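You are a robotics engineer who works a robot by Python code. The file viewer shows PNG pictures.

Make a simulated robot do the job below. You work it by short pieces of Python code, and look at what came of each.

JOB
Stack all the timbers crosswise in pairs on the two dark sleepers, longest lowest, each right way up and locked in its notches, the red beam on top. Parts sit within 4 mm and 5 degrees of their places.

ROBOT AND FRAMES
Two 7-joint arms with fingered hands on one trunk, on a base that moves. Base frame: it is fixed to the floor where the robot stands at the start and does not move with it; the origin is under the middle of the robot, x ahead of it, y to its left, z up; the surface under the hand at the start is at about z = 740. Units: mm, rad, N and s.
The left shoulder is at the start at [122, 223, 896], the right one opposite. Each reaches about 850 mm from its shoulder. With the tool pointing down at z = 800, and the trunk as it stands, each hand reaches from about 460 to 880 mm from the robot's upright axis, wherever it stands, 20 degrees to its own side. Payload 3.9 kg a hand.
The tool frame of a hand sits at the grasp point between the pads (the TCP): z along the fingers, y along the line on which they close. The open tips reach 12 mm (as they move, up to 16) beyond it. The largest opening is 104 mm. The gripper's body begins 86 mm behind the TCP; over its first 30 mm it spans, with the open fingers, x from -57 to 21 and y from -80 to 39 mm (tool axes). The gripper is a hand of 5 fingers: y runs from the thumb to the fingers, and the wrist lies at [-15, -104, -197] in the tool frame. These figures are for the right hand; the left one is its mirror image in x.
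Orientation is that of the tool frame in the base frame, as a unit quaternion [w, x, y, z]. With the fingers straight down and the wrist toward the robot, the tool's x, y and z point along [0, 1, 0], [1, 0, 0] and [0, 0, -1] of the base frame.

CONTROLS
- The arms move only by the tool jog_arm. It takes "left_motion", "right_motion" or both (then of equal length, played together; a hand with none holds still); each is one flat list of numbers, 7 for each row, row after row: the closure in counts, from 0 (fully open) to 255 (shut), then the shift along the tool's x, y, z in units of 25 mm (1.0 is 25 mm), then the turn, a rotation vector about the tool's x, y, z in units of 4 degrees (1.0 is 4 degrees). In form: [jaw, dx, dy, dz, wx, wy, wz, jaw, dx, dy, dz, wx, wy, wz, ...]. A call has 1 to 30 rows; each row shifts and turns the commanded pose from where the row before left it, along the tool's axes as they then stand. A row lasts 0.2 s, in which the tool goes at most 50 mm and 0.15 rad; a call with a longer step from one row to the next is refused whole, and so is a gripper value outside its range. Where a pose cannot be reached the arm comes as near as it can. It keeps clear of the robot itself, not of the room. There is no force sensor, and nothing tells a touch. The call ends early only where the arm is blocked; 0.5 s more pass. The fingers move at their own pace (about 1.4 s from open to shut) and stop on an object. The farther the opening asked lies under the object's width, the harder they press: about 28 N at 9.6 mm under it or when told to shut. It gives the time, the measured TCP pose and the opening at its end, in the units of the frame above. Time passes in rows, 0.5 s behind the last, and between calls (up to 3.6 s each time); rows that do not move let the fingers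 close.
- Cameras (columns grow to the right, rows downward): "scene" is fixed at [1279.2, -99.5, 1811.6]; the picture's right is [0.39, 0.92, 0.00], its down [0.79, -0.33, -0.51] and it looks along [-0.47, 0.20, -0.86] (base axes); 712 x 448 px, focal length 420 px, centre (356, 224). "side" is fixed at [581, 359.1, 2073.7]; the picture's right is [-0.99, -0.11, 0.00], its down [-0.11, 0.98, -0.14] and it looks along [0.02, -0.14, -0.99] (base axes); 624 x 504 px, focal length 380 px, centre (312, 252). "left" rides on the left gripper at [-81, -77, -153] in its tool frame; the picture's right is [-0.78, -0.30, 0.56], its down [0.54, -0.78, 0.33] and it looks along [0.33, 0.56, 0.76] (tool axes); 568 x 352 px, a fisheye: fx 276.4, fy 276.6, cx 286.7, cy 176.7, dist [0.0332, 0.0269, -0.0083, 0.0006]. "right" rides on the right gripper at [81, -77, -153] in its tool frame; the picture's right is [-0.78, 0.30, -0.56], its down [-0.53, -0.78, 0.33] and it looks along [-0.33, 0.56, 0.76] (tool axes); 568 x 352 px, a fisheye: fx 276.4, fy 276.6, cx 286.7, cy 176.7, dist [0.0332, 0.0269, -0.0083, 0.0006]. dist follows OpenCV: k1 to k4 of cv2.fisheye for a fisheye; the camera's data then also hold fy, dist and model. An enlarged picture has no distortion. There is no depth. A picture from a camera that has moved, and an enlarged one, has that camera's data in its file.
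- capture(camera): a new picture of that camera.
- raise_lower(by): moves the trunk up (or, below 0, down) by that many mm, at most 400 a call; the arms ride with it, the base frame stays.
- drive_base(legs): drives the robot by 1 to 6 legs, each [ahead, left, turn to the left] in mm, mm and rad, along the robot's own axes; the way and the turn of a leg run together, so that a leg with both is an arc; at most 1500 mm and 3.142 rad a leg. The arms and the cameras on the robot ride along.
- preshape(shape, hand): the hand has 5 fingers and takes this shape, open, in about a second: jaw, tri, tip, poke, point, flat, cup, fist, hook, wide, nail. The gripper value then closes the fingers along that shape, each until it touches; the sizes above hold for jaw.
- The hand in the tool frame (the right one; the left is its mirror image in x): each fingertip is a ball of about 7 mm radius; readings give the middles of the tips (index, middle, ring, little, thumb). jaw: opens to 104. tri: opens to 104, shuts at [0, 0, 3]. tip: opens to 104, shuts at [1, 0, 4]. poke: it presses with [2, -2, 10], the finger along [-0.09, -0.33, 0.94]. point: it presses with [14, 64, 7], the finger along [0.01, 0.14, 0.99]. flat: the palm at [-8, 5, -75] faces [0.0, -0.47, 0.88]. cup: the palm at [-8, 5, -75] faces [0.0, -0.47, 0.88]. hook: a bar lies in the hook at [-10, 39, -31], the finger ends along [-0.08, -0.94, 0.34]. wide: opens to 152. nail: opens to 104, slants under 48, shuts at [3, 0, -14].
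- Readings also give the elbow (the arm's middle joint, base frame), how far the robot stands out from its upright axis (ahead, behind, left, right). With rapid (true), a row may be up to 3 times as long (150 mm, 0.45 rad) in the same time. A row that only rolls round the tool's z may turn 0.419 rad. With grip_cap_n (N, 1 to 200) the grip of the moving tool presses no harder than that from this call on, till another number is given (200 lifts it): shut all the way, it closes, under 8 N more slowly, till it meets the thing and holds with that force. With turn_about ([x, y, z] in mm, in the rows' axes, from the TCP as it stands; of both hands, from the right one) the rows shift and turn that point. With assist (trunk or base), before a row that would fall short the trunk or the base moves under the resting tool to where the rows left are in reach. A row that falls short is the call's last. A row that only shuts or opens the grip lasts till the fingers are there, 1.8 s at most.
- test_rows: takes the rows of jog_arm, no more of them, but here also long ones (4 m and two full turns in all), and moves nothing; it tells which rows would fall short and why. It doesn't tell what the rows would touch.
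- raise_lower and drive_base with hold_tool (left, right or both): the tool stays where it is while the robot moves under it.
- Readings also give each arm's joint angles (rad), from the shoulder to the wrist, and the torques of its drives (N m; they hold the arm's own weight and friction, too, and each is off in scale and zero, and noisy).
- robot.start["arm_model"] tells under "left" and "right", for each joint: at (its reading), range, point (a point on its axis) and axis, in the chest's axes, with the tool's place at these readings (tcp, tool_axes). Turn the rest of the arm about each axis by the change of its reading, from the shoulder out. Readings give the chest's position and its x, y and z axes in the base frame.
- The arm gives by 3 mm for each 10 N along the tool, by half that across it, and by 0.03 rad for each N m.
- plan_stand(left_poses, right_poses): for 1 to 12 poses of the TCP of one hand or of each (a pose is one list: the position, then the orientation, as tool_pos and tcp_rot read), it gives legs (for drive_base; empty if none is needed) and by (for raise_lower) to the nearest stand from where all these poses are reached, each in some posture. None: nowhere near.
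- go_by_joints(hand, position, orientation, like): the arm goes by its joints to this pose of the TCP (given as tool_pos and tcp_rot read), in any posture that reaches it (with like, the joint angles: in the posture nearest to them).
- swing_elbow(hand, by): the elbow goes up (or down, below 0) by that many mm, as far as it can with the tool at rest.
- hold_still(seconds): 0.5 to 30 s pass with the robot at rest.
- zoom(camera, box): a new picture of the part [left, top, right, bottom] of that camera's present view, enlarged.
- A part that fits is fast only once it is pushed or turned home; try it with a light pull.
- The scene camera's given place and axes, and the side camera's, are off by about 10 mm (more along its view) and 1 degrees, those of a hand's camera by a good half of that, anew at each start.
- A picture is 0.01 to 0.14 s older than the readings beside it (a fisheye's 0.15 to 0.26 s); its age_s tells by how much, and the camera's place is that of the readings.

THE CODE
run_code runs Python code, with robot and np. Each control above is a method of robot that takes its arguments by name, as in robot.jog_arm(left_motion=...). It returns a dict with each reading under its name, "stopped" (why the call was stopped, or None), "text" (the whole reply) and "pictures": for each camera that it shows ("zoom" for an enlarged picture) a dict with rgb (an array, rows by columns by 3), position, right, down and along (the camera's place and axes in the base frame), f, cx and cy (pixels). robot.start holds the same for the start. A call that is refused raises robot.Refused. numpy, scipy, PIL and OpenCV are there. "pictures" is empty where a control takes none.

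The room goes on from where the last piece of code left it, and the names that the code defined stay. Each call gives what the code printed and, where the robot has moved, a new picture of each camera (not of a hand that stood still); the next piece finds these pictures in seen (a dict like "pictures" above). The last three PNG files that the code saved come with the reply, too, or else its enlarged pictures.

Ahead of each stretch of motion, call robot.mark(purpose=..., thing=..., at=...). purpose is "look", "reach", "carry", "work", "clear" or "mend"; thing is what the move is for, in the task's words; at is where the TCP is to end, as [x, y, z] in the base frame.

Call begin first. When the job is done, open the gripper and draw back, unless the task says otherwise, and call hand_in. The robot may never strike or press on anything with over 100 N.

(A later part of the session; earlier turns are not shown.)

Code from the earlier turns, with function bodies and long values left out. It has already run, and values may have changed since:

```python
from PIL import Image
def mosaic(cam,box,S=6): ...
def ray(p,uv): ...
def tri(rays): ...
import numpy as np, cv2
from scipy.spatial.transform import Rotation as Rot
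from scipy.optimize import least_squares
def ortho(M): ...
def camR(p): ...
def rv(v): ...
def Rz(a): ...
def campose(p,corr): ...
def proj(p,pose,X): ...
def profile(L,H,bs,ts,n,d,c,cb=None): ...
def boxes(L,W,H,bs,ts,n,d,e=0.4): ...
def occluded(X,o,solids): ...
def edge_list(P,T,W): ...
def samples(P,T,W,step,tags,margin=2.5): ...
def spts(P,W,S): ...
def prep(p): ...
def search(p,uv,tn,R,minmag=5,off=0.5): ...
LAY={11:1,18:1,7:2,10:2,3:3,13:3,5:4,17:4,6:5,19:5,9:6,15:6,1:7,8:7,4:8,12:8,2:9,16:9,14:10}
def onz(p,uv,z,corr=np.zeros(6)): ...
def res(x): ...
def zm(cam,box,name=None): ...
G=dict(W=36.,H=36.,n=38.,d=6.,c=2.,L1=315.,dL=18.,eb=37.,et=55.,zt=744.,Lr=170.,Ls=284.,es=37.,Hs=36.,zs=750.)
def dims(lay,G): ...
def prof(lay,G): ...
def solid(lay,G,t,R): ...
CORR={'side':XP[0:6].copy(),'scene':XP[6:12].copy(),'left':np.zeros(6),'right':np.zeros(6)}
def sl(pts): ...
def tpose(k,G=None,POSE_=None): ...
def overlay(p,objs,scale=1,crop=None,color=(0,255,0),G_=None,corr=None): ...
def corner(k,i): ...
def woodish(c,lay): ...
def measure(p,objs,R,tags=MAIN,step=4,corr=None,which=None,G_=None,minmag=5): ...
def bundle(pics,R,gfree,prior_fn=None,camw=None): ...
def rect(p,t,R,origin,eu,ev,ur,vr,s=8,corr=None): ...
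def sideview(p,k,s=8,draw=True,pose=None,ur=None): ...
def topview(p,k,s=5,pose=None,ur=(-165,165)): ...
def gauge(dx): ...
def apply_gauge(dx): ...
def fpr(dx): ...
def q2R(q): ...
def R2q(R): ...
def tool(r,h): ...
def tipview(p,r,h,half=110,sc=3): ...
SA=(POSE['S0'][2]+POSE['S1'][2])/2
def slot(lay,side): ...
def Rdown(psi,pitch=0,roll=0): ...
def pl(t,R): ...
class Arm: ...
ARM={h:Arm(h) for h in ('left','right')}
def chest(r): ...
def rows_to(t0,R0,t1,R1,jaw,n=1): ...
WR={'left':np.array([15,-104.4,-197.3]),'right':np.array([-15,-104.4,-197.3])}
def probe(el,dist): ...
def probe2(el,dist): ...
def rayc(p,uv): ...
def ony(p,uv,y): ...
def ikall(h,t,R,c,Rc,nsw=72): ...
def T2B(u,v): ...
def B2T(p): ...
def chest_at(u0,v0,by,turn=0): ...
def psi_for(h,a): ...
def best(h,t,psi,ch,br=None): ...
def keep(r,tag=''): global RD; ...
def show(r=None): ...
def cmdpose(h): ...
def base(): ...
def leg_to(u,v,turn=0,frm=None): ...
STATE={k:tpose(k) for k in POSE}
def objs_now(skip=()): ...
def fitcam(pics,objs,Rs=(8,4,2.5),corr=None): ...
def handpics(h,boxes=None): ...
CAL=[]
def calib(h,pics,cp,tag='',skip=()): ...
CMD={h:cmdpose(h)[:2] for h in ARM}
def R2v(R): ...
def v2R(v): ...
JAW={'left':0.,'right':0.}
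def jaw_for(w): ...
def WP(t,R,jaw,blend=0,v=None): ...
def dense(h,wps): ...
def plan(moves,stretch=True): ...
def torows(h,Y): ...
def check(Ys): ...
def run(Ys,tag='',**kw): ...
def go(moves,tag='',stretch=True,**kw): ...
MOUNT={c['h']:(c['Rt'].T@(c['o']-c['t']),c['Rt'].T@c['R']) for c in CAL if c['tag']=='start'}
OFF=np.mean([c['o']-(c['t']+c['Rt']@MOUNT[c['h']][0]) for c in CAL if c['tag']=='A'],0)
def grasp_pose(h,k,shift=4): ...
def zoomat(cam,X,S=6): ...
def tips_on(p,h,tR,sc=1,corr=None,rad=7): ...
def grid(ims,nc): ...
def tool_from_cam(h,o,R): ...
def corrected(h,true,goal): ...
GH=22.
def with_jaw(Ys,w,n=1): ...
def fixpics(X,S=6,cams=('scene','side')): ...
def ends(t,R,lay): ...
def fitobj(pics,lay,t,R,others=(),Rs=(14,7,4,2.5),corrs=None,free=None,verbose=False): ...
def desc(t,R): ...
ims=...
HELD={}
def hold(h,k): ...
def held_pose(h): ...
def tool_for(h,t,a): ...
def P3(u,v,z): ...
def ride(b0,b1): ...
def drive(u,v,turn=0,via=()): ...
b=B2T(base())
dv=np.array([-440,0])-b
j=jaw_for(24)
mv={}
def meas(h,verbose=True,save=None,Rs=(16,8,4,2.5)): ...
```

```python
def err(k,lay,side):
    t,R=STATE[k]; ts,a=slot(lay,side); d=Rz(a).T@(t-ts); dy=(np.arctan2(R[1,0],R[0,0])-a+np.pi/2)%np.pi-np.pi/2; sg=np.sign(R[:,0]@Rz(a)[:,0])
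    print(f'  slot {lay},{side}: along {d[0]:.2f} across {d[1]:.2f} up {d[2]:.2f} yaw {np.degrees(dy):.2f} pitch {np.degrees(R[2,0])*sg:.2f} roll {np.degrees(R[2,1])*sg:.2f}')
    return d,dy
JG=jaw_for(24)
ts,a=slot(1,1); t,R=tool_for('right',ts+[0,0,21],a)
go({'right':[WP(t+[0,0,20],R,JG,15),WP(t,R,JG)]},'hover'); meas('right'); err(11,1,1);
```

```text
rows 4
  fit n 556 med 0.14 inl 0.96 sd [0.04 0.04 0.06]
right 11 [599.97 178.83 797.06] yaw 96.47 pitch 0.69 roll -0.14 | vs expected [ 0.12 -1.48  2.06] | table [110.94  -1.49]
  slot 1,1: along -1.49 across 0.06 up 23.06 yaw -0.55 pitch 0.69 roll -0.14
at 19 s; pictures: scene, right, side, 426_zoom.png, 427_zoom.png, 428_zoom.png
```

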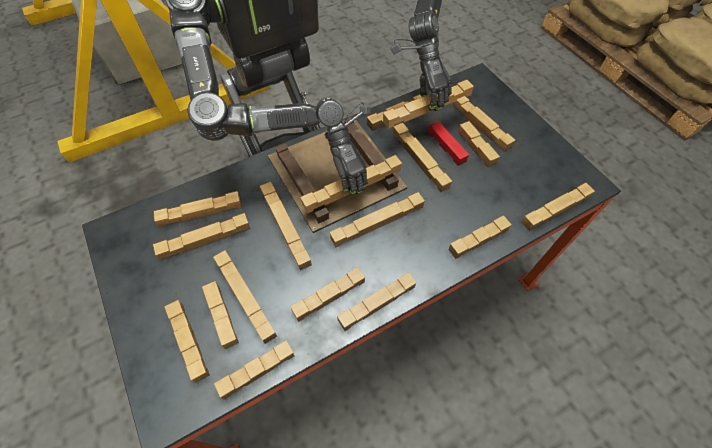

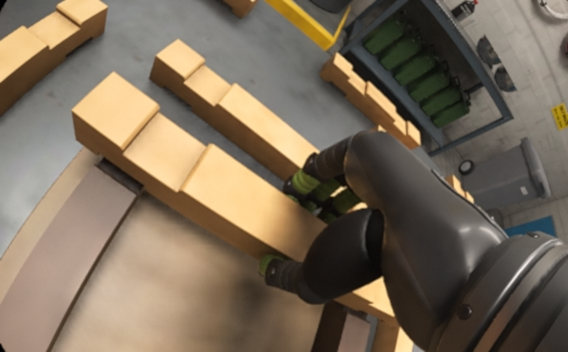

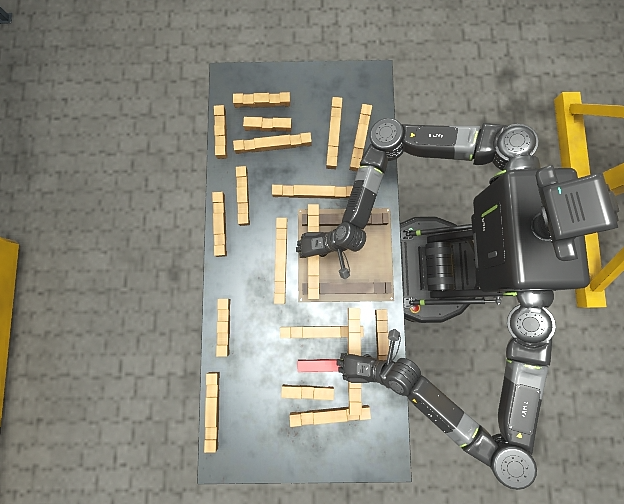

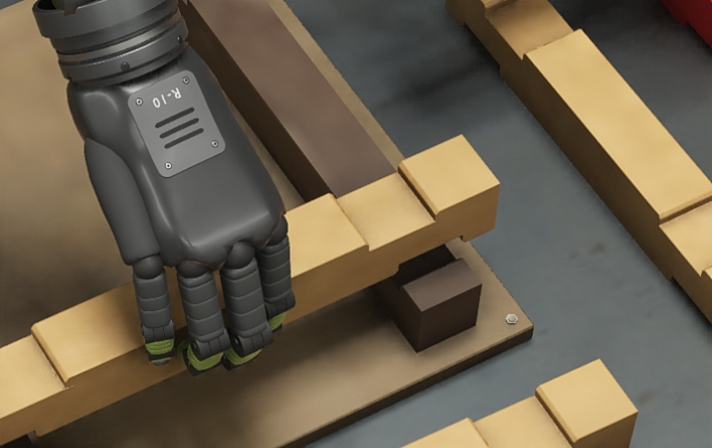

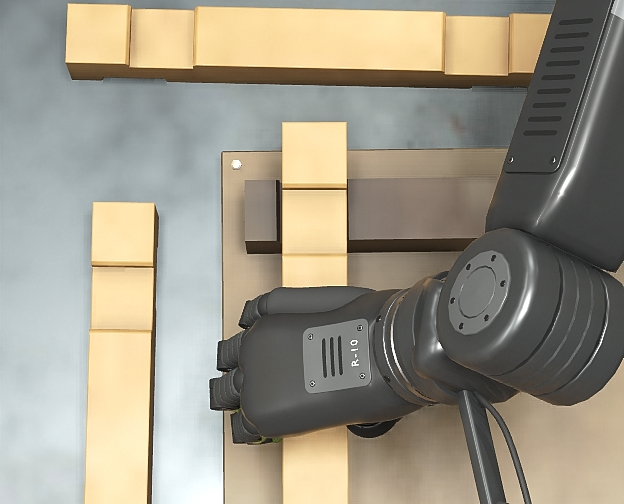

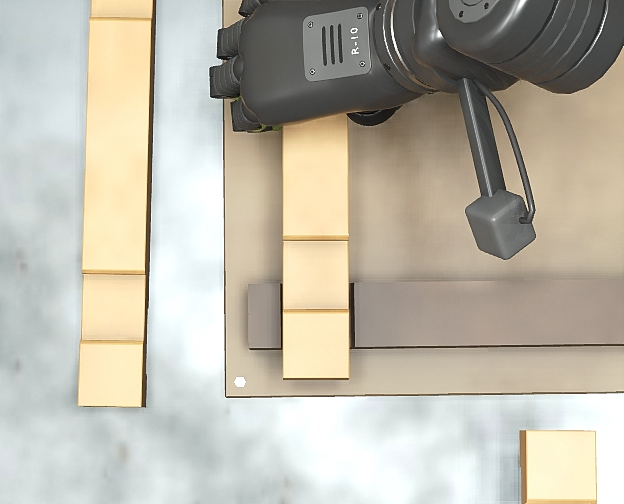

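```python
def seat(h,lay,side,press=1.5):
    k=HELD[h][0]; ts,a=slot(lay,side); up=STATE[k][0][2]-ts[2]
    t,R=tool_for(h,ts,a); j=JAW[h]
    go({h:[WP(t+[0,0,min(up,max(16.5,up-8))],R,j,3,v=8),WP(t+[0,0,-press],R,j,v=7)]},'seat')
    r=meas(h,Rs=(8,4,2.5)); err(k,lay,side); return r
seat('right',1,1); show()
```

```text
rows 4
  fit n 507 med 0.13 inl 0.97 sd [0.04 0.04 0.06]
right 11 [599.75 179.76 773.78] yaw 96.85 pitch 0.03 roll 0.22 | vs expected [-0.1  -0.54  1.28] | table [110.84  -0.53]
  slot 1,1: along -0.53 across 0.16 up -0.22 yaw -0.16 pitch 0.03 roll 0.22
t 20.5 stopped None base [49.6, 122.9, 0.115] chest [43.0, 117.6, 1135.1] out [616.0, 393.0, 615.0, 353.0]
  left [444.  503.2 869.7] psi 3.57 z [ 0.33 -0.15] w 29.2 q [1.162, 1.412, -1.278, 2.159, 0.929, -0.984, 0.859] elb [82.7, 668.1, 1106.8]
  right [603.8 186.1 794.6] psi 9.01 z [ 0.8  -0.83] w 28.7 q [1.292, 0.272, -1.534, 1.496, -2.543, 1.286, -1.833] elb [416.0, -134.0, 1024.6]
at 21 s; pictures: scene, right, side, 433_zoom.png, 434_zoom.png, 435_zoom.png
```

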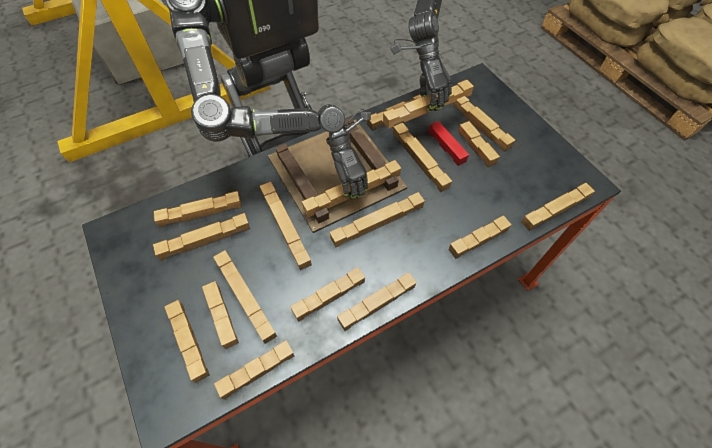

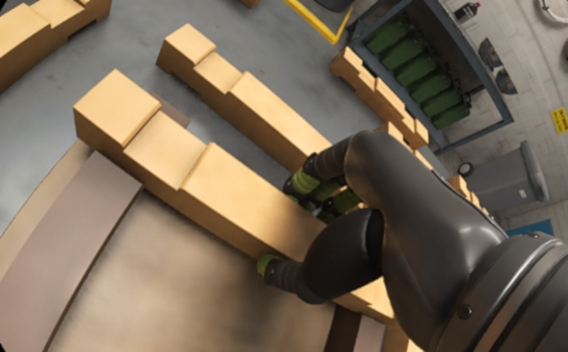

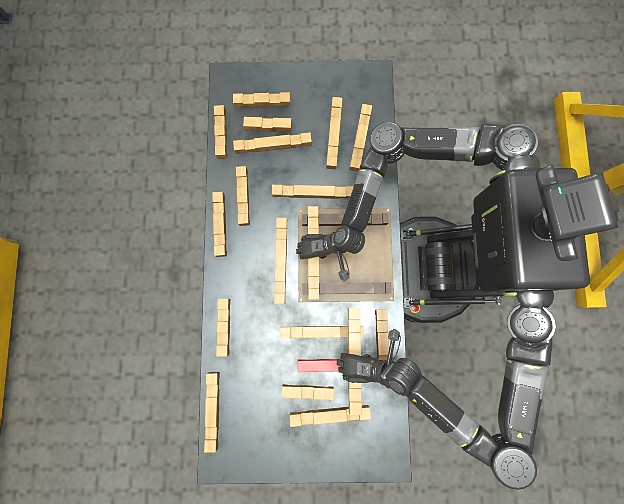

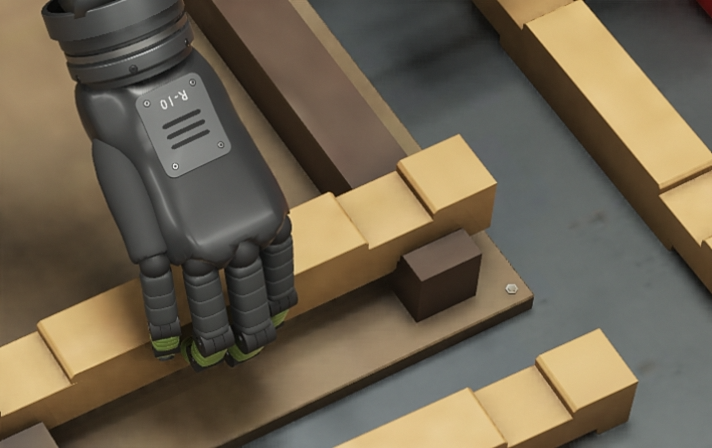

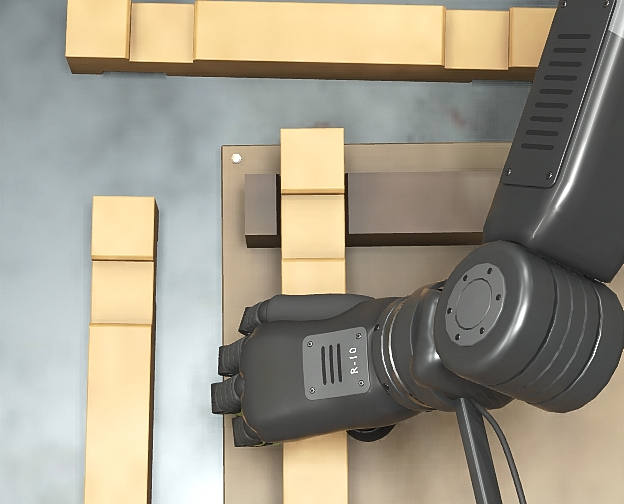

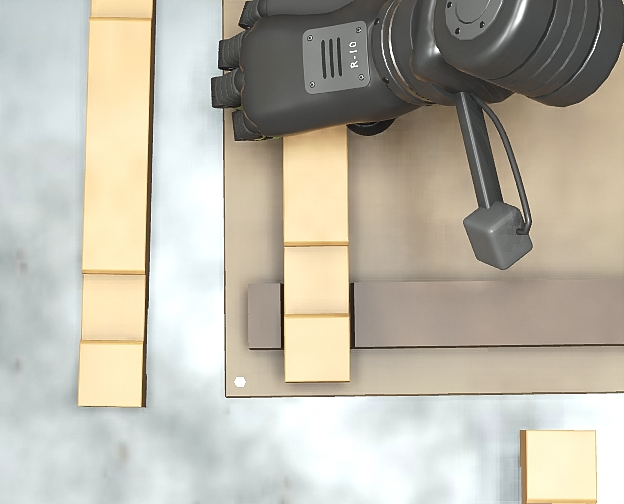

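```python
def hand_spheres(h,jaw):
    w=max(104*(1-jaw/255),30)/2; sg=1 if h=='right' else -1; S=[]
    for x,z in((6,4),(-11,4),(-28,0),(-43,-12)):
        S+=[(x,w+7,z,7.5),(x,w+13,z-14,8),(x,min(w+20,64),z-30,9.5),(x,min(w+18,56),-48,10),(x,min(w+10,38),-72,12)]
    S+=[(0,-w-7,3,8.5),(0,-w-9,-14,9.5),(0,min(-w-11,-40),-35,11),(3,-48,-62,18)]
    for x in(-38,-15,5): S+=[(x,15,-90,22),(x,-20,-110,24),(x,-50,-120,26)]
    S+=[(-15,-65,-145,42),(-15,-104,-197,62),(81,-77,-160,24),(45,-80,-165,12)]
    S=np.array(S,float); S[:,0]*=sg; return S
def timber_pts(lay):
    L=dims(lay,G)[0]; return np.array([(u,v,w,0) for u in np.linspace(-L/2,L/2,int(L/12)) for v in(-18,18) for w in(0,36)],float)
def box_dist(X,lay,t,R):
    L=dims(lay,G)[0]; Y=np.abs((X-t)@R-[0,0,18])-[L/2,18,18]; return np.linalg.norm(np.maximum(Y,0),axis=1)+np.minimum(Y.max(1),0)
def arm_path(h,Y,ch=None):
    ch=ch or chest(RD); q=np.array(RD[h+'_joint angles']); out=[]
    for y in Y:
        r=ikall(h,y[:3],v2R(y[3:6]),*ch,180)
        if r is None: out.append((q,None,-1)); continue
        Q,El,mg=r; i=(((Q-q)**2).sum(1)+8*np.maximum(0.25-mg,0)**2).argmin(); q=Q[i]; out.append((q,El[i],mg[i]))
    return out
def clearance(Ys,carry=None,ignore=()):
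    carry={h:HELD[h] for h in HELD} if carry is None else carry
    N=len(next(iter(Ys.values()))); full={}
    for h in ARM:
        y0=np.r_[CMD[h][0],R2v(CMD[h][1]),JAW[h]]; Y=np.vstack([y0,Ys[h] if h in Ys else np.tile(y0,(N,1))])
        full[h]=np.array([np.interp(np.arange(0,N+.01,1/3),np.arange(N+1),Y[:,j]) for j in range(7)]).T
    AP={h:arm_path(h,full[h]) for h in ARM}; heldk=[v[0] for v in carry.values()]; worst={}; ch=chest(RD)
    def upd(key,d,i):
        if key not in worst or d<worst[key][0]: worst[key]=(d,i/3)
    for i in range(len(full['left'])):
        B={}
        for h in ARM:
            y=full[h][i]; t=y[:3]+OFF; R=v2R(y[3:6]); S=hand_spheres(h,y[6]); S=np.c_[S[:,:3]@R.T+t,S[:,3]]
            el=AP[h][i][1]
            if el is not None:
                wc=t+R@WR[h]; sh=ch[0]+ch[1]@[36,223 if h=='left' else -223,0]
                S=np.vstack([S]+[np.r_[wc+(el-wc)*f,50 if f<1 else 62] for f in np.linspace(.2,1,5)]+[np.r_[el+(sh-el)*f,52] for f in(.25,.5,.75)])
            Tp=None
            if h in carry:
                k,tr,Rr=carry[h]; Tp=timber_pts(LAY[k]); Tp=np.c_[(Tp[:,:3]@Rr.T+tr)@R.T+t,Tp[:,3]]
            B[h]=S if Tp is None else np.vstack([S,Tp])
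            if h not in Ys: continue
            upd((h,'table'),(S[:,2]-S[:,3]).min()-740,i)
            for k,(to,Ro) in STATE.items():
                if k in heldk or k in ignore: continue
                upd((h,k),(box_dist(S[:,:3],LAY[k],to,Ro)-S[:,3]).min(),i)
                if Tp is not None: upd((h+'-load',k),box_dist(Tp[:,:3],LAY[k],to,Ro).min(),i)
            Xc=np.abs((B[h][:len(hand_spheres(h,0)),:3]-ch[0])@ch[1]-[10,0,-50])-[85,150,140]
            upd((h,'chest'),(np.linalg.norm(np.maximum(Xc,0),axis=1)-B[h][:len(Xc),3]).min(),i)
        a,b=B['left'],B['right']; upd(('arms',''),(np.linalg.norm(a[:,None,:3]-b[None,:,:3],axis=2)-a[:,None,3]-b[None,:,3]).min(),i)
    s=' '.join(f'{k[0]}:{k[1]}={d:.0f}@{i:.0f}' for k,(d,i) in sorted(worst.items(),key=lambda x:x[1][0]) if d<(60 if k[0]=='arms' or k[1]=='chest' else 25))
    print('rows',N,'clear:',s,'| margin',{h:round(float(min(a[2] for a in AP[h])),2) for h in Ys},'min elbow z',{h:round(float(min(a[1][2] for a in AP[h] if a[1] is not None))) for h in Ys})
    return worst
OFFH={}
def locate(hands=('left','right'),tag=''):
    for h in hands:
        pics=handpics(h); p=pics[0]; p['R0']=camR(p); t,R=CMD[h]
        o,Rm=t+OFFH.get(h,OFF)+R@MOUNT[h][0],R@MOUNT[h][1]; c0_=np.r_[p['R0'].T@(o-p['position']),Rot.from_matrix(p['R0'].T@Rm).as_rotvec()]
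        sk=[v[0] for v in HELD.values() if STATE[v[0]][0][2]>0 and False]
        c,n,e=fitcam(pics,objs_now(sk),Rs=(16,8,4,2.5),corr=c0_); o,Rm=campose(p,c); tr=tool_from_cam(h,o,Rm)
        CAL.append(dict(h=h,o=o,R=Rm,t=t,Rt=R,rd=tool(RD,h),tag=tag)); OFFH[h]=tr[0]-t
        print(h,'n',n,'e %.2f'%e,'true-cmd',tr[0]-t,np.degrees(Rot.from_matrix(tr[1]@R.T).as_rotvec()),'true-reading',tr[0]-tool(RD,h)[0])
locate(tag='P1')
def grasp_pose(h,k,shift=4,pre=2.0,gh=None):
    t,R=STATE[k]; sg=1 if h=='right' else -1; Rt=Rdown(psi_for(h,np.arctan2(R[1,0],R[0,0])))
    return t+[0,0,gh or GH]+Rt[:,0]*shift*sg+Rt[:,1]*1.0,Rz(np.radians(pre*sg))@Rt
def pad(Ys):
    N=max(len(Y) for Y in Ys.values()); return {h:np.vstack([Y]+[Y[-1]]*(N-len(Y))) for h,Y in Ys.items()}
```

```text
left n 557 e 0.29 true-cmd [-2.7  -0.4   1.13] [-0.01 -0.05 -0.02] true-reading [-3.16 -1.78  2.19]
right n 324 e 0.19 true-cmd [-3.6   0.01  5.57] [-0.13 -1.25  0.09] true-reading [-3.51  0.49  3.03]
at 21 s; pictures: 440_zoom.png, 441_zoom.png, 442_zoom.png
```

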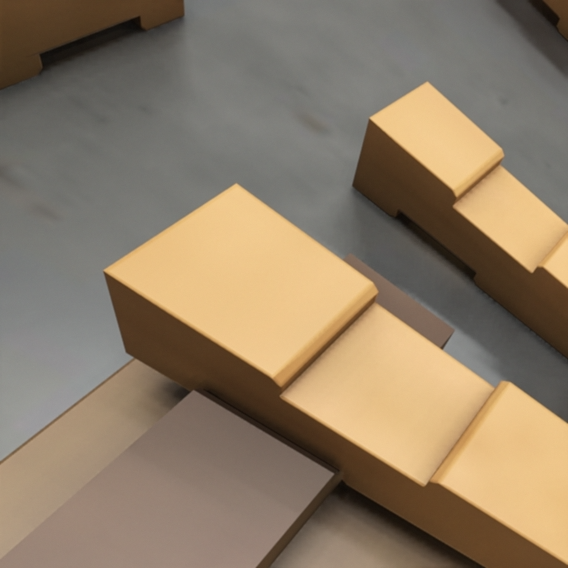

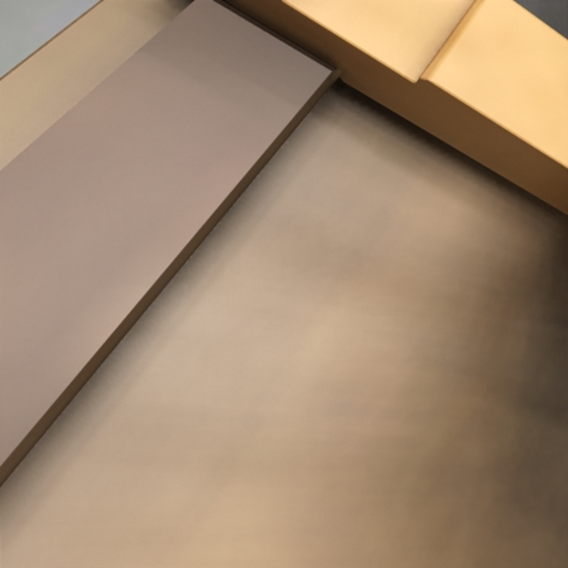

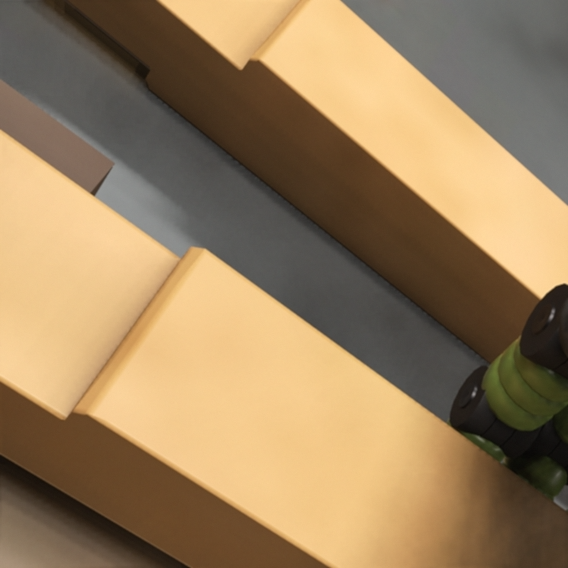

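```python
def set_off(o):
    global OFF
    P={h:held_pose(h) for h in HELD}; OFF=np.array(o,float)
    for h,(t,R) in P.items(): STATE[HELD[h][0]]=(t,R); hold(h,HELD[h][0])
set_off([-3,-0.3,1.2])
OPEN=58.
def release_rows(h,w=OPEN):
    y=np.r_[CMD[h][0],R2v(CMD[h][1]),jaw_for(w)]; return y[None]
def release(h,w=OPEN):
    k=HELD[h][0]; robot.mark(purpose='clear',thing=NAME(k),at=[float(a) for a in CMD[h][0]+[0,0,50]])
    run({h:release_rows(h,w)},'release'); del HELD[h]
NAME=lambda k:'the red beam' if k==14 else f'timber of layer {LAY[k]}'
def to_grasp(h,k,zc,up=None,w=OPEN,hover=0,via=(),**kw):
    """waypoints: rise to zc, cross, come down on timber k"""
    t0,R0=CMD[h]; t,R=grasp_pose(h,k,**kw); t=t-OFF; j=jaw_for(w); wps=[]
    if t0[2]<zc-5: wps.append(WP(np.r_[t0[:2],zc],R0,JAW[h],min(35,max(10,zc-t0[2]-35)),v=30))
    wps+=list(via)
    wps+=[WP(np.r_[t[:2],max(t[2]+75,zc-30)],R,j,35),WP(t+[0,0,hover],R,j,v=22)]
    return wps
def to_hover(h,lay,side,zc=None,via=(),hv=22,lift=False):
    ts,a=slot(lay,side); t,R=tool_for(h,ts+[0,0,hv],a); j=JAW[h]; t0,R0=CMD[h]; wps=[]
    zc=t[2]+45 if zc is None else zc
    if lift: wps.append(WP(np.r_[t0[:2],lift if lift is not True else zc],R0,j,30,v=28))
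    wps+=list(via)+[WP(np.r_[t[:2],zc],R,j,30,v=38),WP(t,R,j,v=16)]
    return wps
def still(Ys,n=1): return {h:np.vstack([Y]+[Y[-1]]*n) for h,Y in Ys.items()}
_h=HELD.pop('right'); _j=JAW['right']; JAW['right']=jaw_for(OPEN)
Ys=plan({'right':to_grasp('right',7,875,hover=0),'left':to_hover('left',1,-1)})
clearance(Ys); print(check(Ys)); HELD['right']=_h; JAW['right']=_j
print(Ys['right'][:,:4])
```

```text
rows 19 clear: right:11=8@0 left-load:S0=8@19 left-load:S1=8@19 right:7=8@18 right:table=10@19 | margin {'right': -0.3, 'left': 0.1} min elbow z {'right': 1023, 'left': 990}
right right hand would fall short: row 10, 11, 12, 13, 14, 15, 16 (row 10: joint 7 at its end (1 is at the shoulder); short by 18.0 mm and 0.122 rad; another posture of the arm reaches the last pose; with assist the robot looks for a place from which the rows are in reach)
False
[[603.89 186.58 802.61   0.16]
 [603.89 186.58 827.84   0.16]
 [604.   185.04 858.16   0.17]
 [605.23 168.52 872.65   0.28]
 [606.69 149.01 870.1    0.41]
 [608.14 129.5  867.56   0.54]
 [609.6  110.   865.02   0.67]
 [611.05  90.49 862.48   0.8 ]
 [612.5   70.98 859.93   0.93]
 [613.96  51.48 857.39   1.06]
 [615.41  31.97 854.85   1.19]
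 [616.87  12.46 852.31   1.32]
 [618.32  -7.04 849.77   1.45]
 [619.76 -26.36 847.25   1.58]
 [620.88 -41.33 831.77   1.68]
 [621.05 -43.61 807.36   1.69]
 [621.05 -43.61 785.88   1.69]
 [621.05 -43.61 768.09   1.69]
 [621.05 -43.61 760.8    1.69]]
at 21 s; pictures: scene, side
```

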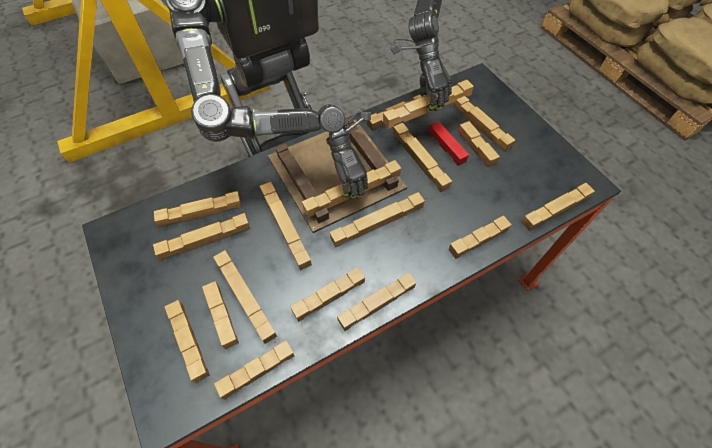

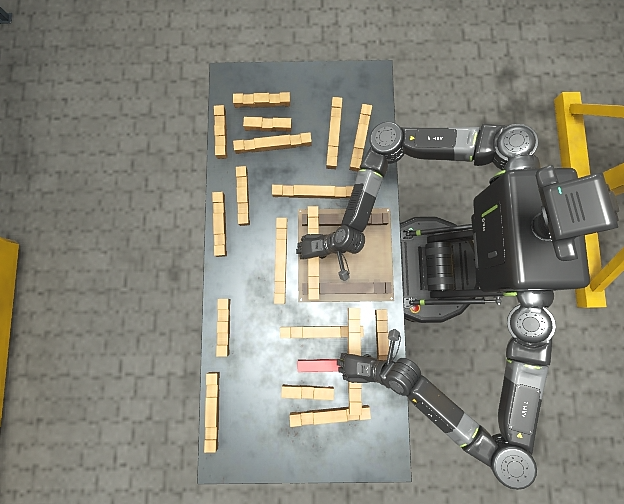

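```python
def ik_near(h,t,R,qref,ch=None,wm=8):
    Q,El,mg=ikall(h,t,R,*(ch or chest(RD)),360); i=(((Q-qref)**2).sum(1)+wm*np.maximum(0.4-mg,0)**2).argmin(); return Q[i],El[i],mg[i]
def jpath(h,qa,qb,n=11):
    c,Rc=chest(RD); T=[]
    for f in np.linspace(0,1,n):
        t,R,Ps,As=ARM[h].fk(qa+(qb-qa)*f); t=Rc@t+c; R=Rc@R; S=hand_spheres(h,jaw_for(58)); X=S[:,:3]@R.T+t; T.append(t)
        a,b=T[0],None
        print(f'{f:.1f}',np.r_[B2T(t),t[2]].round(0),'lowest',(X[:,2]-S[:,3]).min().round(0))
    T=np.array(T); d=(T[-1]-T[0])/np.linalg.norm(T[-1]-T[0]); print('max off line',np.linalg.norm(np.cross(T-T[0],d),axis=1).max())
ta=CMD['right'][0].copy(); ta[2]=890
qa,_,_=ik_near('right',ta,CMD['right'][1],np.array(RD['right_joint angles']),wm=0); print(qa)
tg,Rg=grasp_pose('right',7); tg=tg-OFF; tg[2]=880
qb,el,mg=ik_near('right',tg,Rg,np.array([1.5,.7,-1.5,1.1,2.2,-1.1,-1.4])); print(qb,el,mg)
jpath('right',qa,qb)
```

```text
[ 1.44  0.29 -1.44  1.57 -2.39  1.43 -1.9 ]
[ 1.54  0.77 -1.58  1.17  2.15 -1.25 -1.3 ] [ 378.69 -280.2  1107.55] 0.7081234829649845
0.0 [117.   4. 892.] lowest 880.0
0.1 [ 68.  58. 885.] lowest 856.0
0.2 [ 46. 104. 932.] lowest 883.0
0.3 [  73.  121. 1010.] lowest 936.0
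0.4 [ 147.   91. 1078.] lowest 988.0
0.5 [ 237.   14. 1103.] lowest 1014.0
0.6 [ 303.  -89. 1072.] lowest 996.0
0.7 [ 317. -184.  999.] lowest 950.0
0.8 [ 274. -241.  919.] lowest 886.0
0.9 [ 193. -249.  871.] lowest 847.0
1.0 [ 105. -227.  882.] lowest 870.0
max off line 264.79444451878254
at 21 s; pictures: none, as the robot has not moved
```

```python
def jdev(h,qa,qb,n=15):
    c,Rc=chest(RD); T=np.array([Rc@ARM[h].fk(qa+(qb-qa)*f)[0]+c for f in np.linspace(0,1,n)])
    d=T[-1]-T[0]; s=np.clip((T-T[0])@d/(d@d),0,1); return np.linalg.norm(T-T[0]-s[:,None]*d,axis=1).max(),min(T[0,2],T[-1,2])-T[:,2].min()
res_=[]
for (u,v) in((110,-100),(110,-170),(170,-120),(200,-170),(50,-170),(110,-300)):
  for z in(880,930):
    for ps in(0,15,30):
      for pt in (0,20):
        ta=P3(u,v,z); Ra=Rdown(SA+np.radians(ps),np.radians(pt))
        r_=ikall('right',ta,Ra,*chest(RD))
        if r_ is None: continue
        qa,_,ma=ik_near('right',ta,Ra,np.array([1.44,.4,-1.44,1.4,-2.,1.2,-2.3]),wm=0)
        if ma<0.12: continue
        for zb in(860,):
            tg[2]=zb; Q,El,mg=ikall('right',tg,Rg,*chest(RD),72); m=(mg>0.3)&(Q[:,5]<0)&(Q[:,2]<0)
            for qb in Q[m]:
                dv,sk=jdev('right',qa,qb); res_.append((dv,sk,u,v,z,ps,pt,qa,qb))
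res_.sort(key=lambda x:x[0]+5*max(0,x[1]-35))
for r_ in res_[:6]+[x for x in res_ if x[6]==0][:6]: print(np.round(r_[:7]),r_[7],r_[8])
```

```text
[ 194.   13.  170. -120.  930.   15.    0.] [ 1.53  0.59 -1.42  1.5  -2.07  1.14 -2.44] [ 1.76  0.71 -2.05  1.16  2.51 -1.08 -1.48]
[ 195.   13.  170. -120.  930.    0.    0.] [ 1.54  0.55 -1.43  1.51 -2.2   1.28 -2.13] [ 1.76  0.71 -2.05  1.16  2.51 -1.08 -1.48]
[ 200.   12.  170. -120.  930.    0.    0.] [ 1.54  0.55 -1.43  1.51 -2.2   1.28 -2.13] [ 1.7   0.73 -1.94  1.16  2.42 -1.11 -1.43]
[ 202.   18.  170. -120.  880.    0.    0.] [ 1.46  0.54 -1.47  1.5  -2.27  1.21 -2.09] [ 1.76  0.71 -2.05  1.16  2.51 -1.08 -1.48]
[ 202.   12.  170. -120.  930.   15.    0.] [ 1.53  0.59 -1.42  1.5  -2.07  1.14 -2.44] [ 1.7   0.73 -1.94  1.16  2.42 -1.11 -1.43]
[ 202.   12.  200. -170.  930.   15.    0.] [ 1.53  0.63 -1.39  1.35 -1.99  1.08 -2.63] [ 1.76  0.71 -2.05  1.16  2.51 -1.08 -1.48]
[ 194.   13.  170. -120.  930.   15.    0.] [ 1.53  0.59 -1.42  1.5  -2.07  1.14 -2.44] [ 1.76  0.71 -2.05  1.16  2.51 -1.08 -1.48]
[ 195.   13.  170. -120.  930.    0.    0.] [ 1.54  0.55 -1.43  1.51 -2.2   1.28 -2.13] [ 1.76  0.71 -2.05  1.16  2.51 -1.08 -1.48]
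[ 200.   12.  170. -120.  930.    0.    0.] [ 1.54  0.55 -1.43  1.51 -2.2   1.28 -2.13] [ 1.7   0.73 -1.94  1.16  2.42 -1.11 -1.43]
[ 202.   18.  170. -120.  880.    0.    0.] [ 1.46  0.54 -1.47  1.5  -2.27  1.21 -2.09] [ 1.76  0.71 -2.05  1.16  2.51 -1.08 -1.48]
[ 202.   12.  170. -120.  930.   15.    0.] [ 1.53  0.59 -1.42  1.5  -2.07  1.14 -2.44] [ 1.7   0.73 -1.94  1.16  2.42 -1.11 -1.43]
[ 202.   12.  200. -170.  930.   15.    0.] [ 1.53  0.63 -1.39  1.35 -1.99  1.08 -2.63] [ 1.76  0.71 -2.05  1.16  2.51 -1.08 -1.48]
at 21 s; pictures: none, as the robot has not moved
```

```python
release('right')
t0,R0=CMD['right']; j=JAW['right']
Ys=plan({'right':[WP(t0+[0,0,85],R0,j,40,v=30),WP(P3(175,-120,930),Rdown(SA+np.radians(12)),j)]}); clearance(Ys); assert check(Ys)
tg,Rg=grasp_pose('right',7); tg=tg-OFF
robot.mark(purpose='reach',thing=NAME(7),at=[float(a) for a in tg])
run(Ys,'up'); show()
tb=tg.copy(); tb[2]=865
qb,el,mg=ik_near('right',tb,Rg,np.array([1.76,0.71,-2.05,1.16,2.5,-1.08,-1.48]),wm=0); print(qb,jdev('right',np.array(RD['right_joint angles']),qb))
try:
    r=keep(robot.go_by_joints(hand='right',position=[float(a) for a in tb],orientation=R2q(Rg),like=[float(a) for a in qb]),'flip'); show(); print(r['text'][:300])
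    t,R,e=cmdpose('right'); CMD['right']=(t,R); print(t,tb)
except robot.Refused as e: print('refused',e)
```

```text
rows 9 clear: right:11=8@0 | margin {'right': 0.33} min elbow z {'right': 1023}
t 24.2 stopped None base [49.6, 122.9, 0.115] chest [43.2, 116.8, 1135.4] out [687.0, 393.0, 614.0, 456.0]
  left [443.9 503.4 869.5] psi 3.57 z [ 0.41 -0.23] w 29.4 q [1.162, 1.414, -1.278, 2.157, 0.93, -0.981, 0.857] elb [81.9, 666.0, 1107.4]
  right [677.4  68.  931.5] psi 18.80 z [-0.2  -0.28] w 57.5 q [1.496, 0.571, -1.358, 1.494, -2.131, 1.204, -2.396] elb [407.6, -228.8, 1096.7]
[ 1.77  0.71 -2.05  1.16  2.51 -1.08 -1.47] (np.float64(198.96867750899585), np.float64(13.228401215040321))
t 30.6 stopped None base [49.6, 122.9, 0.115] chest [42.7, 116.4, 1135.9] out [609.0, 392.0, 613.0, 503.0]
  left [444.1 503.  869.4] psi 3.56 z [ 0.25 -0.07] w 27.9 q [1.159, 1.412, -1.281, 2.154, 0.927, -0.977, 0.857] elb [81.9, 668.1, 1108.4]
  right [620.6 -46.2 865.2] psi 96.88 z [ 0.12 -0.11] w 57.7 q [1.698, 0.747, -1.922, 1.185, 2.395, -1.107, -1.41] elb [383.9, -276.0, 1143.0]
time: 30.6
left_tool_pos: [444.1, 503.0, 869.4]
left_tcp_rot: [0.002, 0.685, 0.729, 0.001]
left_gripper_width: 27.9
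left_shape: jaw
left_fingertips: [[-6.7, 19.3, 4.7], [10.7, 20.4, 4.4], [26.2, 20.4, 0.7], [42.9, 19.2, -11.9], [-0.3, -25.4, 2.9]]
left_joint angles: [1.159, 1.412, -1.281, 2.154, 0.9
[621.07 -43.5  864.79] [621.05 -43.61 865.  ]
at 31 s; pictures: scene, right, side
```

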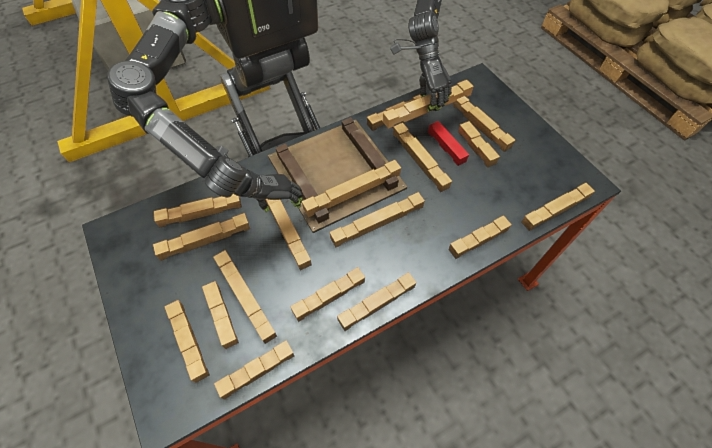

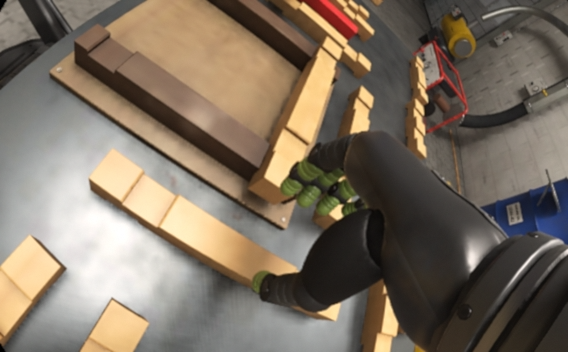

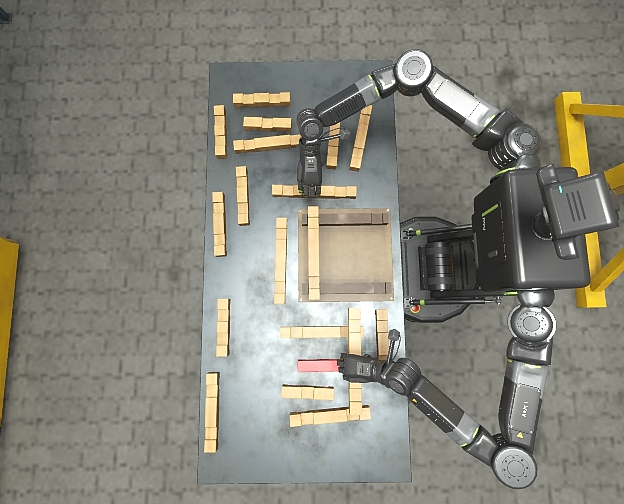

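```python
def remeasure(k,lay=None,side=None,Rs=(8,4,2.5)):
    t,R=STATE[k]; pics=fixpics(ends(t,R,LAY[k])); t1,R1,info=fitobj(pics,LAY[k],t,R,objs_now([k]),Rs=Rs)
    print(k,'moved',t1-t,'%.2f deg'%np.degrees(np.linalg.norm(Rot.from_matrix(R1@R.T).as_rotvec())),'n %d inl %.2f'%(info['n'],info['inl']))
    if info['n']>120 and info['inl']>0.6: STATE[k]=(t1,R1)
    if side is not None: err(k,LAY[k],side)
    return pics
remeasure(11,side=1); CMD['left']=cmdpose('left')[:2]; meas('left'); locate(['right'],'T7'); print(RD['left_fingertips'])
```

```text
11 moved [-0.86  0.14 -0.08] 0.16 deg n 655 inl 1.00
  slot 1,1: along -0.29 across 1.00 up -0.30 yaw -0.01 pitch 0.03 roll 0.23
  fit n 711 med 0.19 inl 0.89 sd [0.03 0.04 0.04]
left 18 [436.43 506.02 849.6 ] yaw 96.14 pitch -0.14 roll -0.64 | vs expected [-1.2  -2.72  0.75] | table [-11.43 343.23]
right n 702 e 0.13 true-cmd [-1.93  0.44  1.92] [-0.01 -0.13 -0.  ] true-reading [-1.46  3.14  1.51]
[[-6.7, 19.3, 4.7], [10.7, 20.4, 4.4], [26.2, 20.4, 0.7], [42.9, 19.2, -11.9], [-0.3, -25.4, 2.9]]
at 31 s; pictures: scene, side, 471_zoom.png, 472_zoom.png, 473_zoom.png
```

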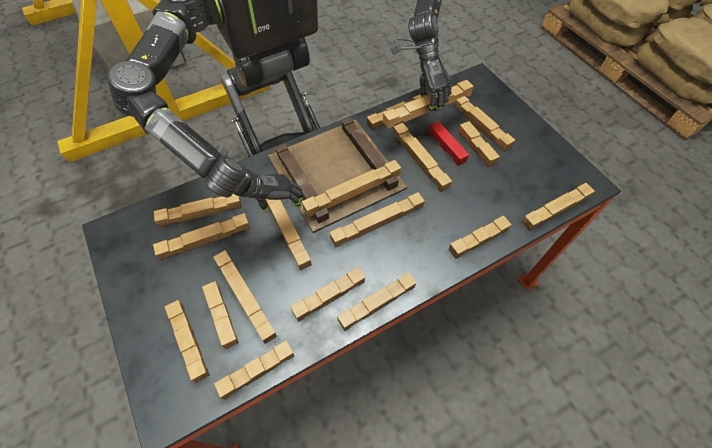

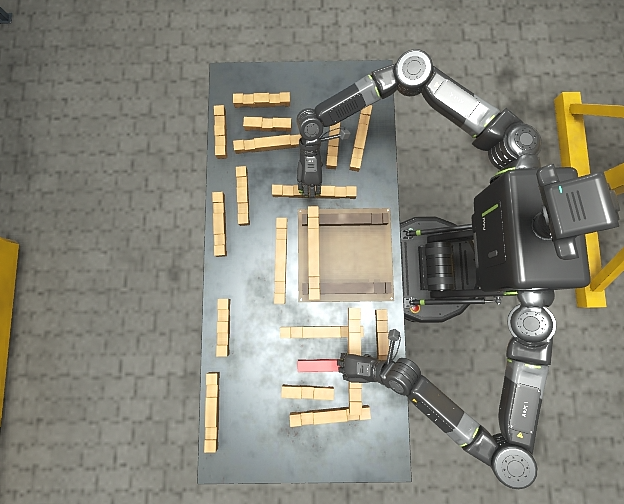

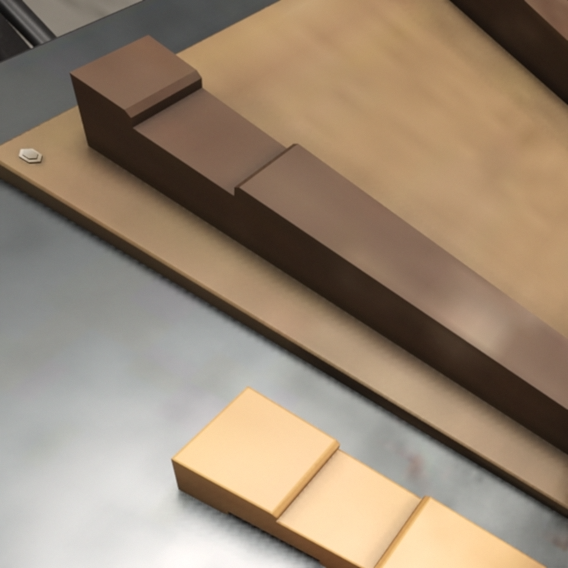

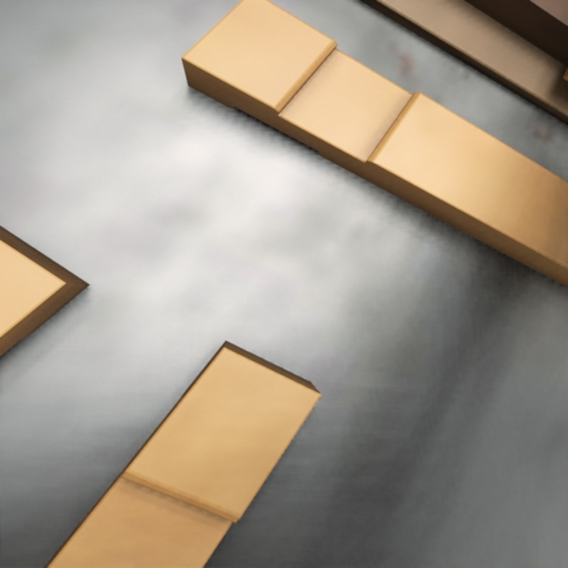

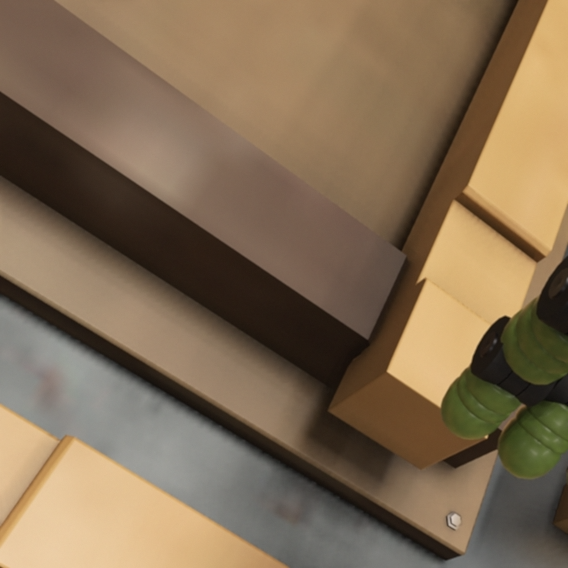

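```python
PLACED={(0,-1):'S0',(0,1):'S1',(1,1):11}
nominal=slot
def target(lay,side):
    """place for the timber, from where the pair below really lies"""
    ts,a=nominal(lay,side); Rn=Rz(a); al=[];ac=[];zz=[]
    for s in(-1,1):
        t,R=STATE[PLACED[(lay-1,s)]]; off=0 if lay==10 else 120-9*lay
        cands=[t+R@[e*off,0,22] for e in(-1,1)]; X=min(cands,key=lambda x:np.linalg.norm(x-ts)); d=Rn.T@(X-ts); al.append(d[0]); ac.append(d[1]); zz.append(d[2])
    o=np.argsort(al); al=np.array(al)[o]; ac=np.array(ac)[o]
    bias=lambda x:x-np.clip(x,-0.4,0.4)
    ac=bias(ac); return ts+Rn@[bias(al.mean()),ac.mean(),0]+[0,0,-0.25],a+(ac[1]-ac[0])/(al[1]-al[0])
def to_hover(h,lay,side,zc=None,via=(),hv=21,lift=False):
    ts,a=target(lay,side); t,R=tool_for(h,ts+[0,0,hv],a); j=JAW[h]; t0,R0=CMD[h]; wps=[]
    zc=t[2]+45 if zc is None else zc
    if lift: wps.append(WP(np.r_[t0[:2],lift if lift is not True else zc],R0,j,30,v=28))
    wps+=list(via)+[WP(np.r_[t[:2],zc],R,j,30,v=38),WP(t,R,j,v=16)]
    return wps
def seat(h,lay,side,press=0.8,frot=0.7):
    k=HELD[h][0]; ts,a=target(lay,side); up=STATE[k][0][2]-ts[2]
    t,R=tool_for(h,ts,a); j=JAW[h]; R=rv(frot*Rot.from_matrix(R@CMD[h][1].T).as_rotvec())@CMD[h][1]
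    t=ts-OFF-R@HELD[h][1]
    go({h:[WP(t+[0,0,min(up,max(16.5,up-8))],R,j,3,v=8),WP(t+[0,0,-press],R,j,v=7)]},'seat')
    r=meas(h,Rs=(8,4,2.5)); d,dy=err(k,lay,side); PLACED[(lay,side)]=k; return d
def close_rows(Y,w=24):
    y=Y[-1].copy(); y[6]=jaw_for(w); return np.vstack([Y,y])
def gripped(h,k):
    t,R=STATE[k]; t1,R1,info=fitobj(fixpics(ends(t,R,LAY[k])),LAY[k],t,R,objs_now([k]),verbose=True); STATE[k]=(t1,R1); hold(h,k)
    print(h,k,desc(t1,R1),'moved',t1-t,'%.2f deg'%np.degrees(Rot.from_matrix(R1@R.T).as_rotvec()[2]),'in tool',HELD[h][1],'w',RD[h+'_gripper_width'])
set_off([-2.2,0.2,1.6])
tg,Rg=grasp_pose('right',7); tg=tg-OFF
Ys=plan({'right':[WP(tg+[0,0,30],Rg,jaw_for(OPEN),10),WP(tg,Rg,jaw_for(OPEN),v=22)],'left':to_hover('left',1,-1)})
clearance(Ys); Ys['right']=close_rows(Ys['right']); Ys=pad(Ys); assert check(Ys)
robot.mark(purpose='carry',thing=NAME(18),at=[float(a) for a in slot(1,-1)[0]+[0,0,22]])
run(Ys,'hover'); show(); gripped('right',7); meas('left',save='a.png'); err(18,1,-1);
```

```text
rows 14 clear: left-load:S0=7@14 left-load:S1=7@14 right:11=8@9 right:7=8@10 right:table=10@14 | margin {'right': 0.48, 'left': 0.11} min elbow z {'right': 1078, 'left': 993}
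t 35.9 stopped None base [49.6, 122.9, 0.115] chest [45.0, 114.6, 1133.9] out [609.0, 393.0, 367.0, 485.0]
  left [387.1 149.7 813.5] psi 4.30 z [-0.32 -0.01] w 29.6 q [1.203, 0.309, -1.646, 2.229, 0.476, -1.822, 1.758] elb [328.9, 454.6, 995.4]
  right [620.  -43.9 759. ] psi 96.88 z [0. 0.] w 29.0 q [1.487, 0.672, -1.901, 1.044, 2.405, -1.011, -1.559] elb [393.8, -258.3, 1084.0]
  fit n 622 med 0.12 inl 0.93 sd [0.03 0.02 0.05]
right 7 [622.87 -44.6  740.03] yaw 2.47 pitch -0.07 roll -0.00 moved [ 0.76 -0.03  0.03] -2.44 deg in tool [-4.71 -1.26 21.97] w 29.0
  fit n 684 med 0.18 inl 0.95 sd [0.03 0.03 0.04]
left 18 [380.98 153.65 793.99] yaw 97.35 pitch -0.37 roll 0.20 | vs expected [ 1.47  0.45 -0.76] | table [-109.49    0.27]
  slot 1,-1: along 0.27 across -1.51 up 19.99 yaw 0.34 pitch -0.37 roll 0.20
at 36 s; pictures: scene, right, left, side, a.png
```

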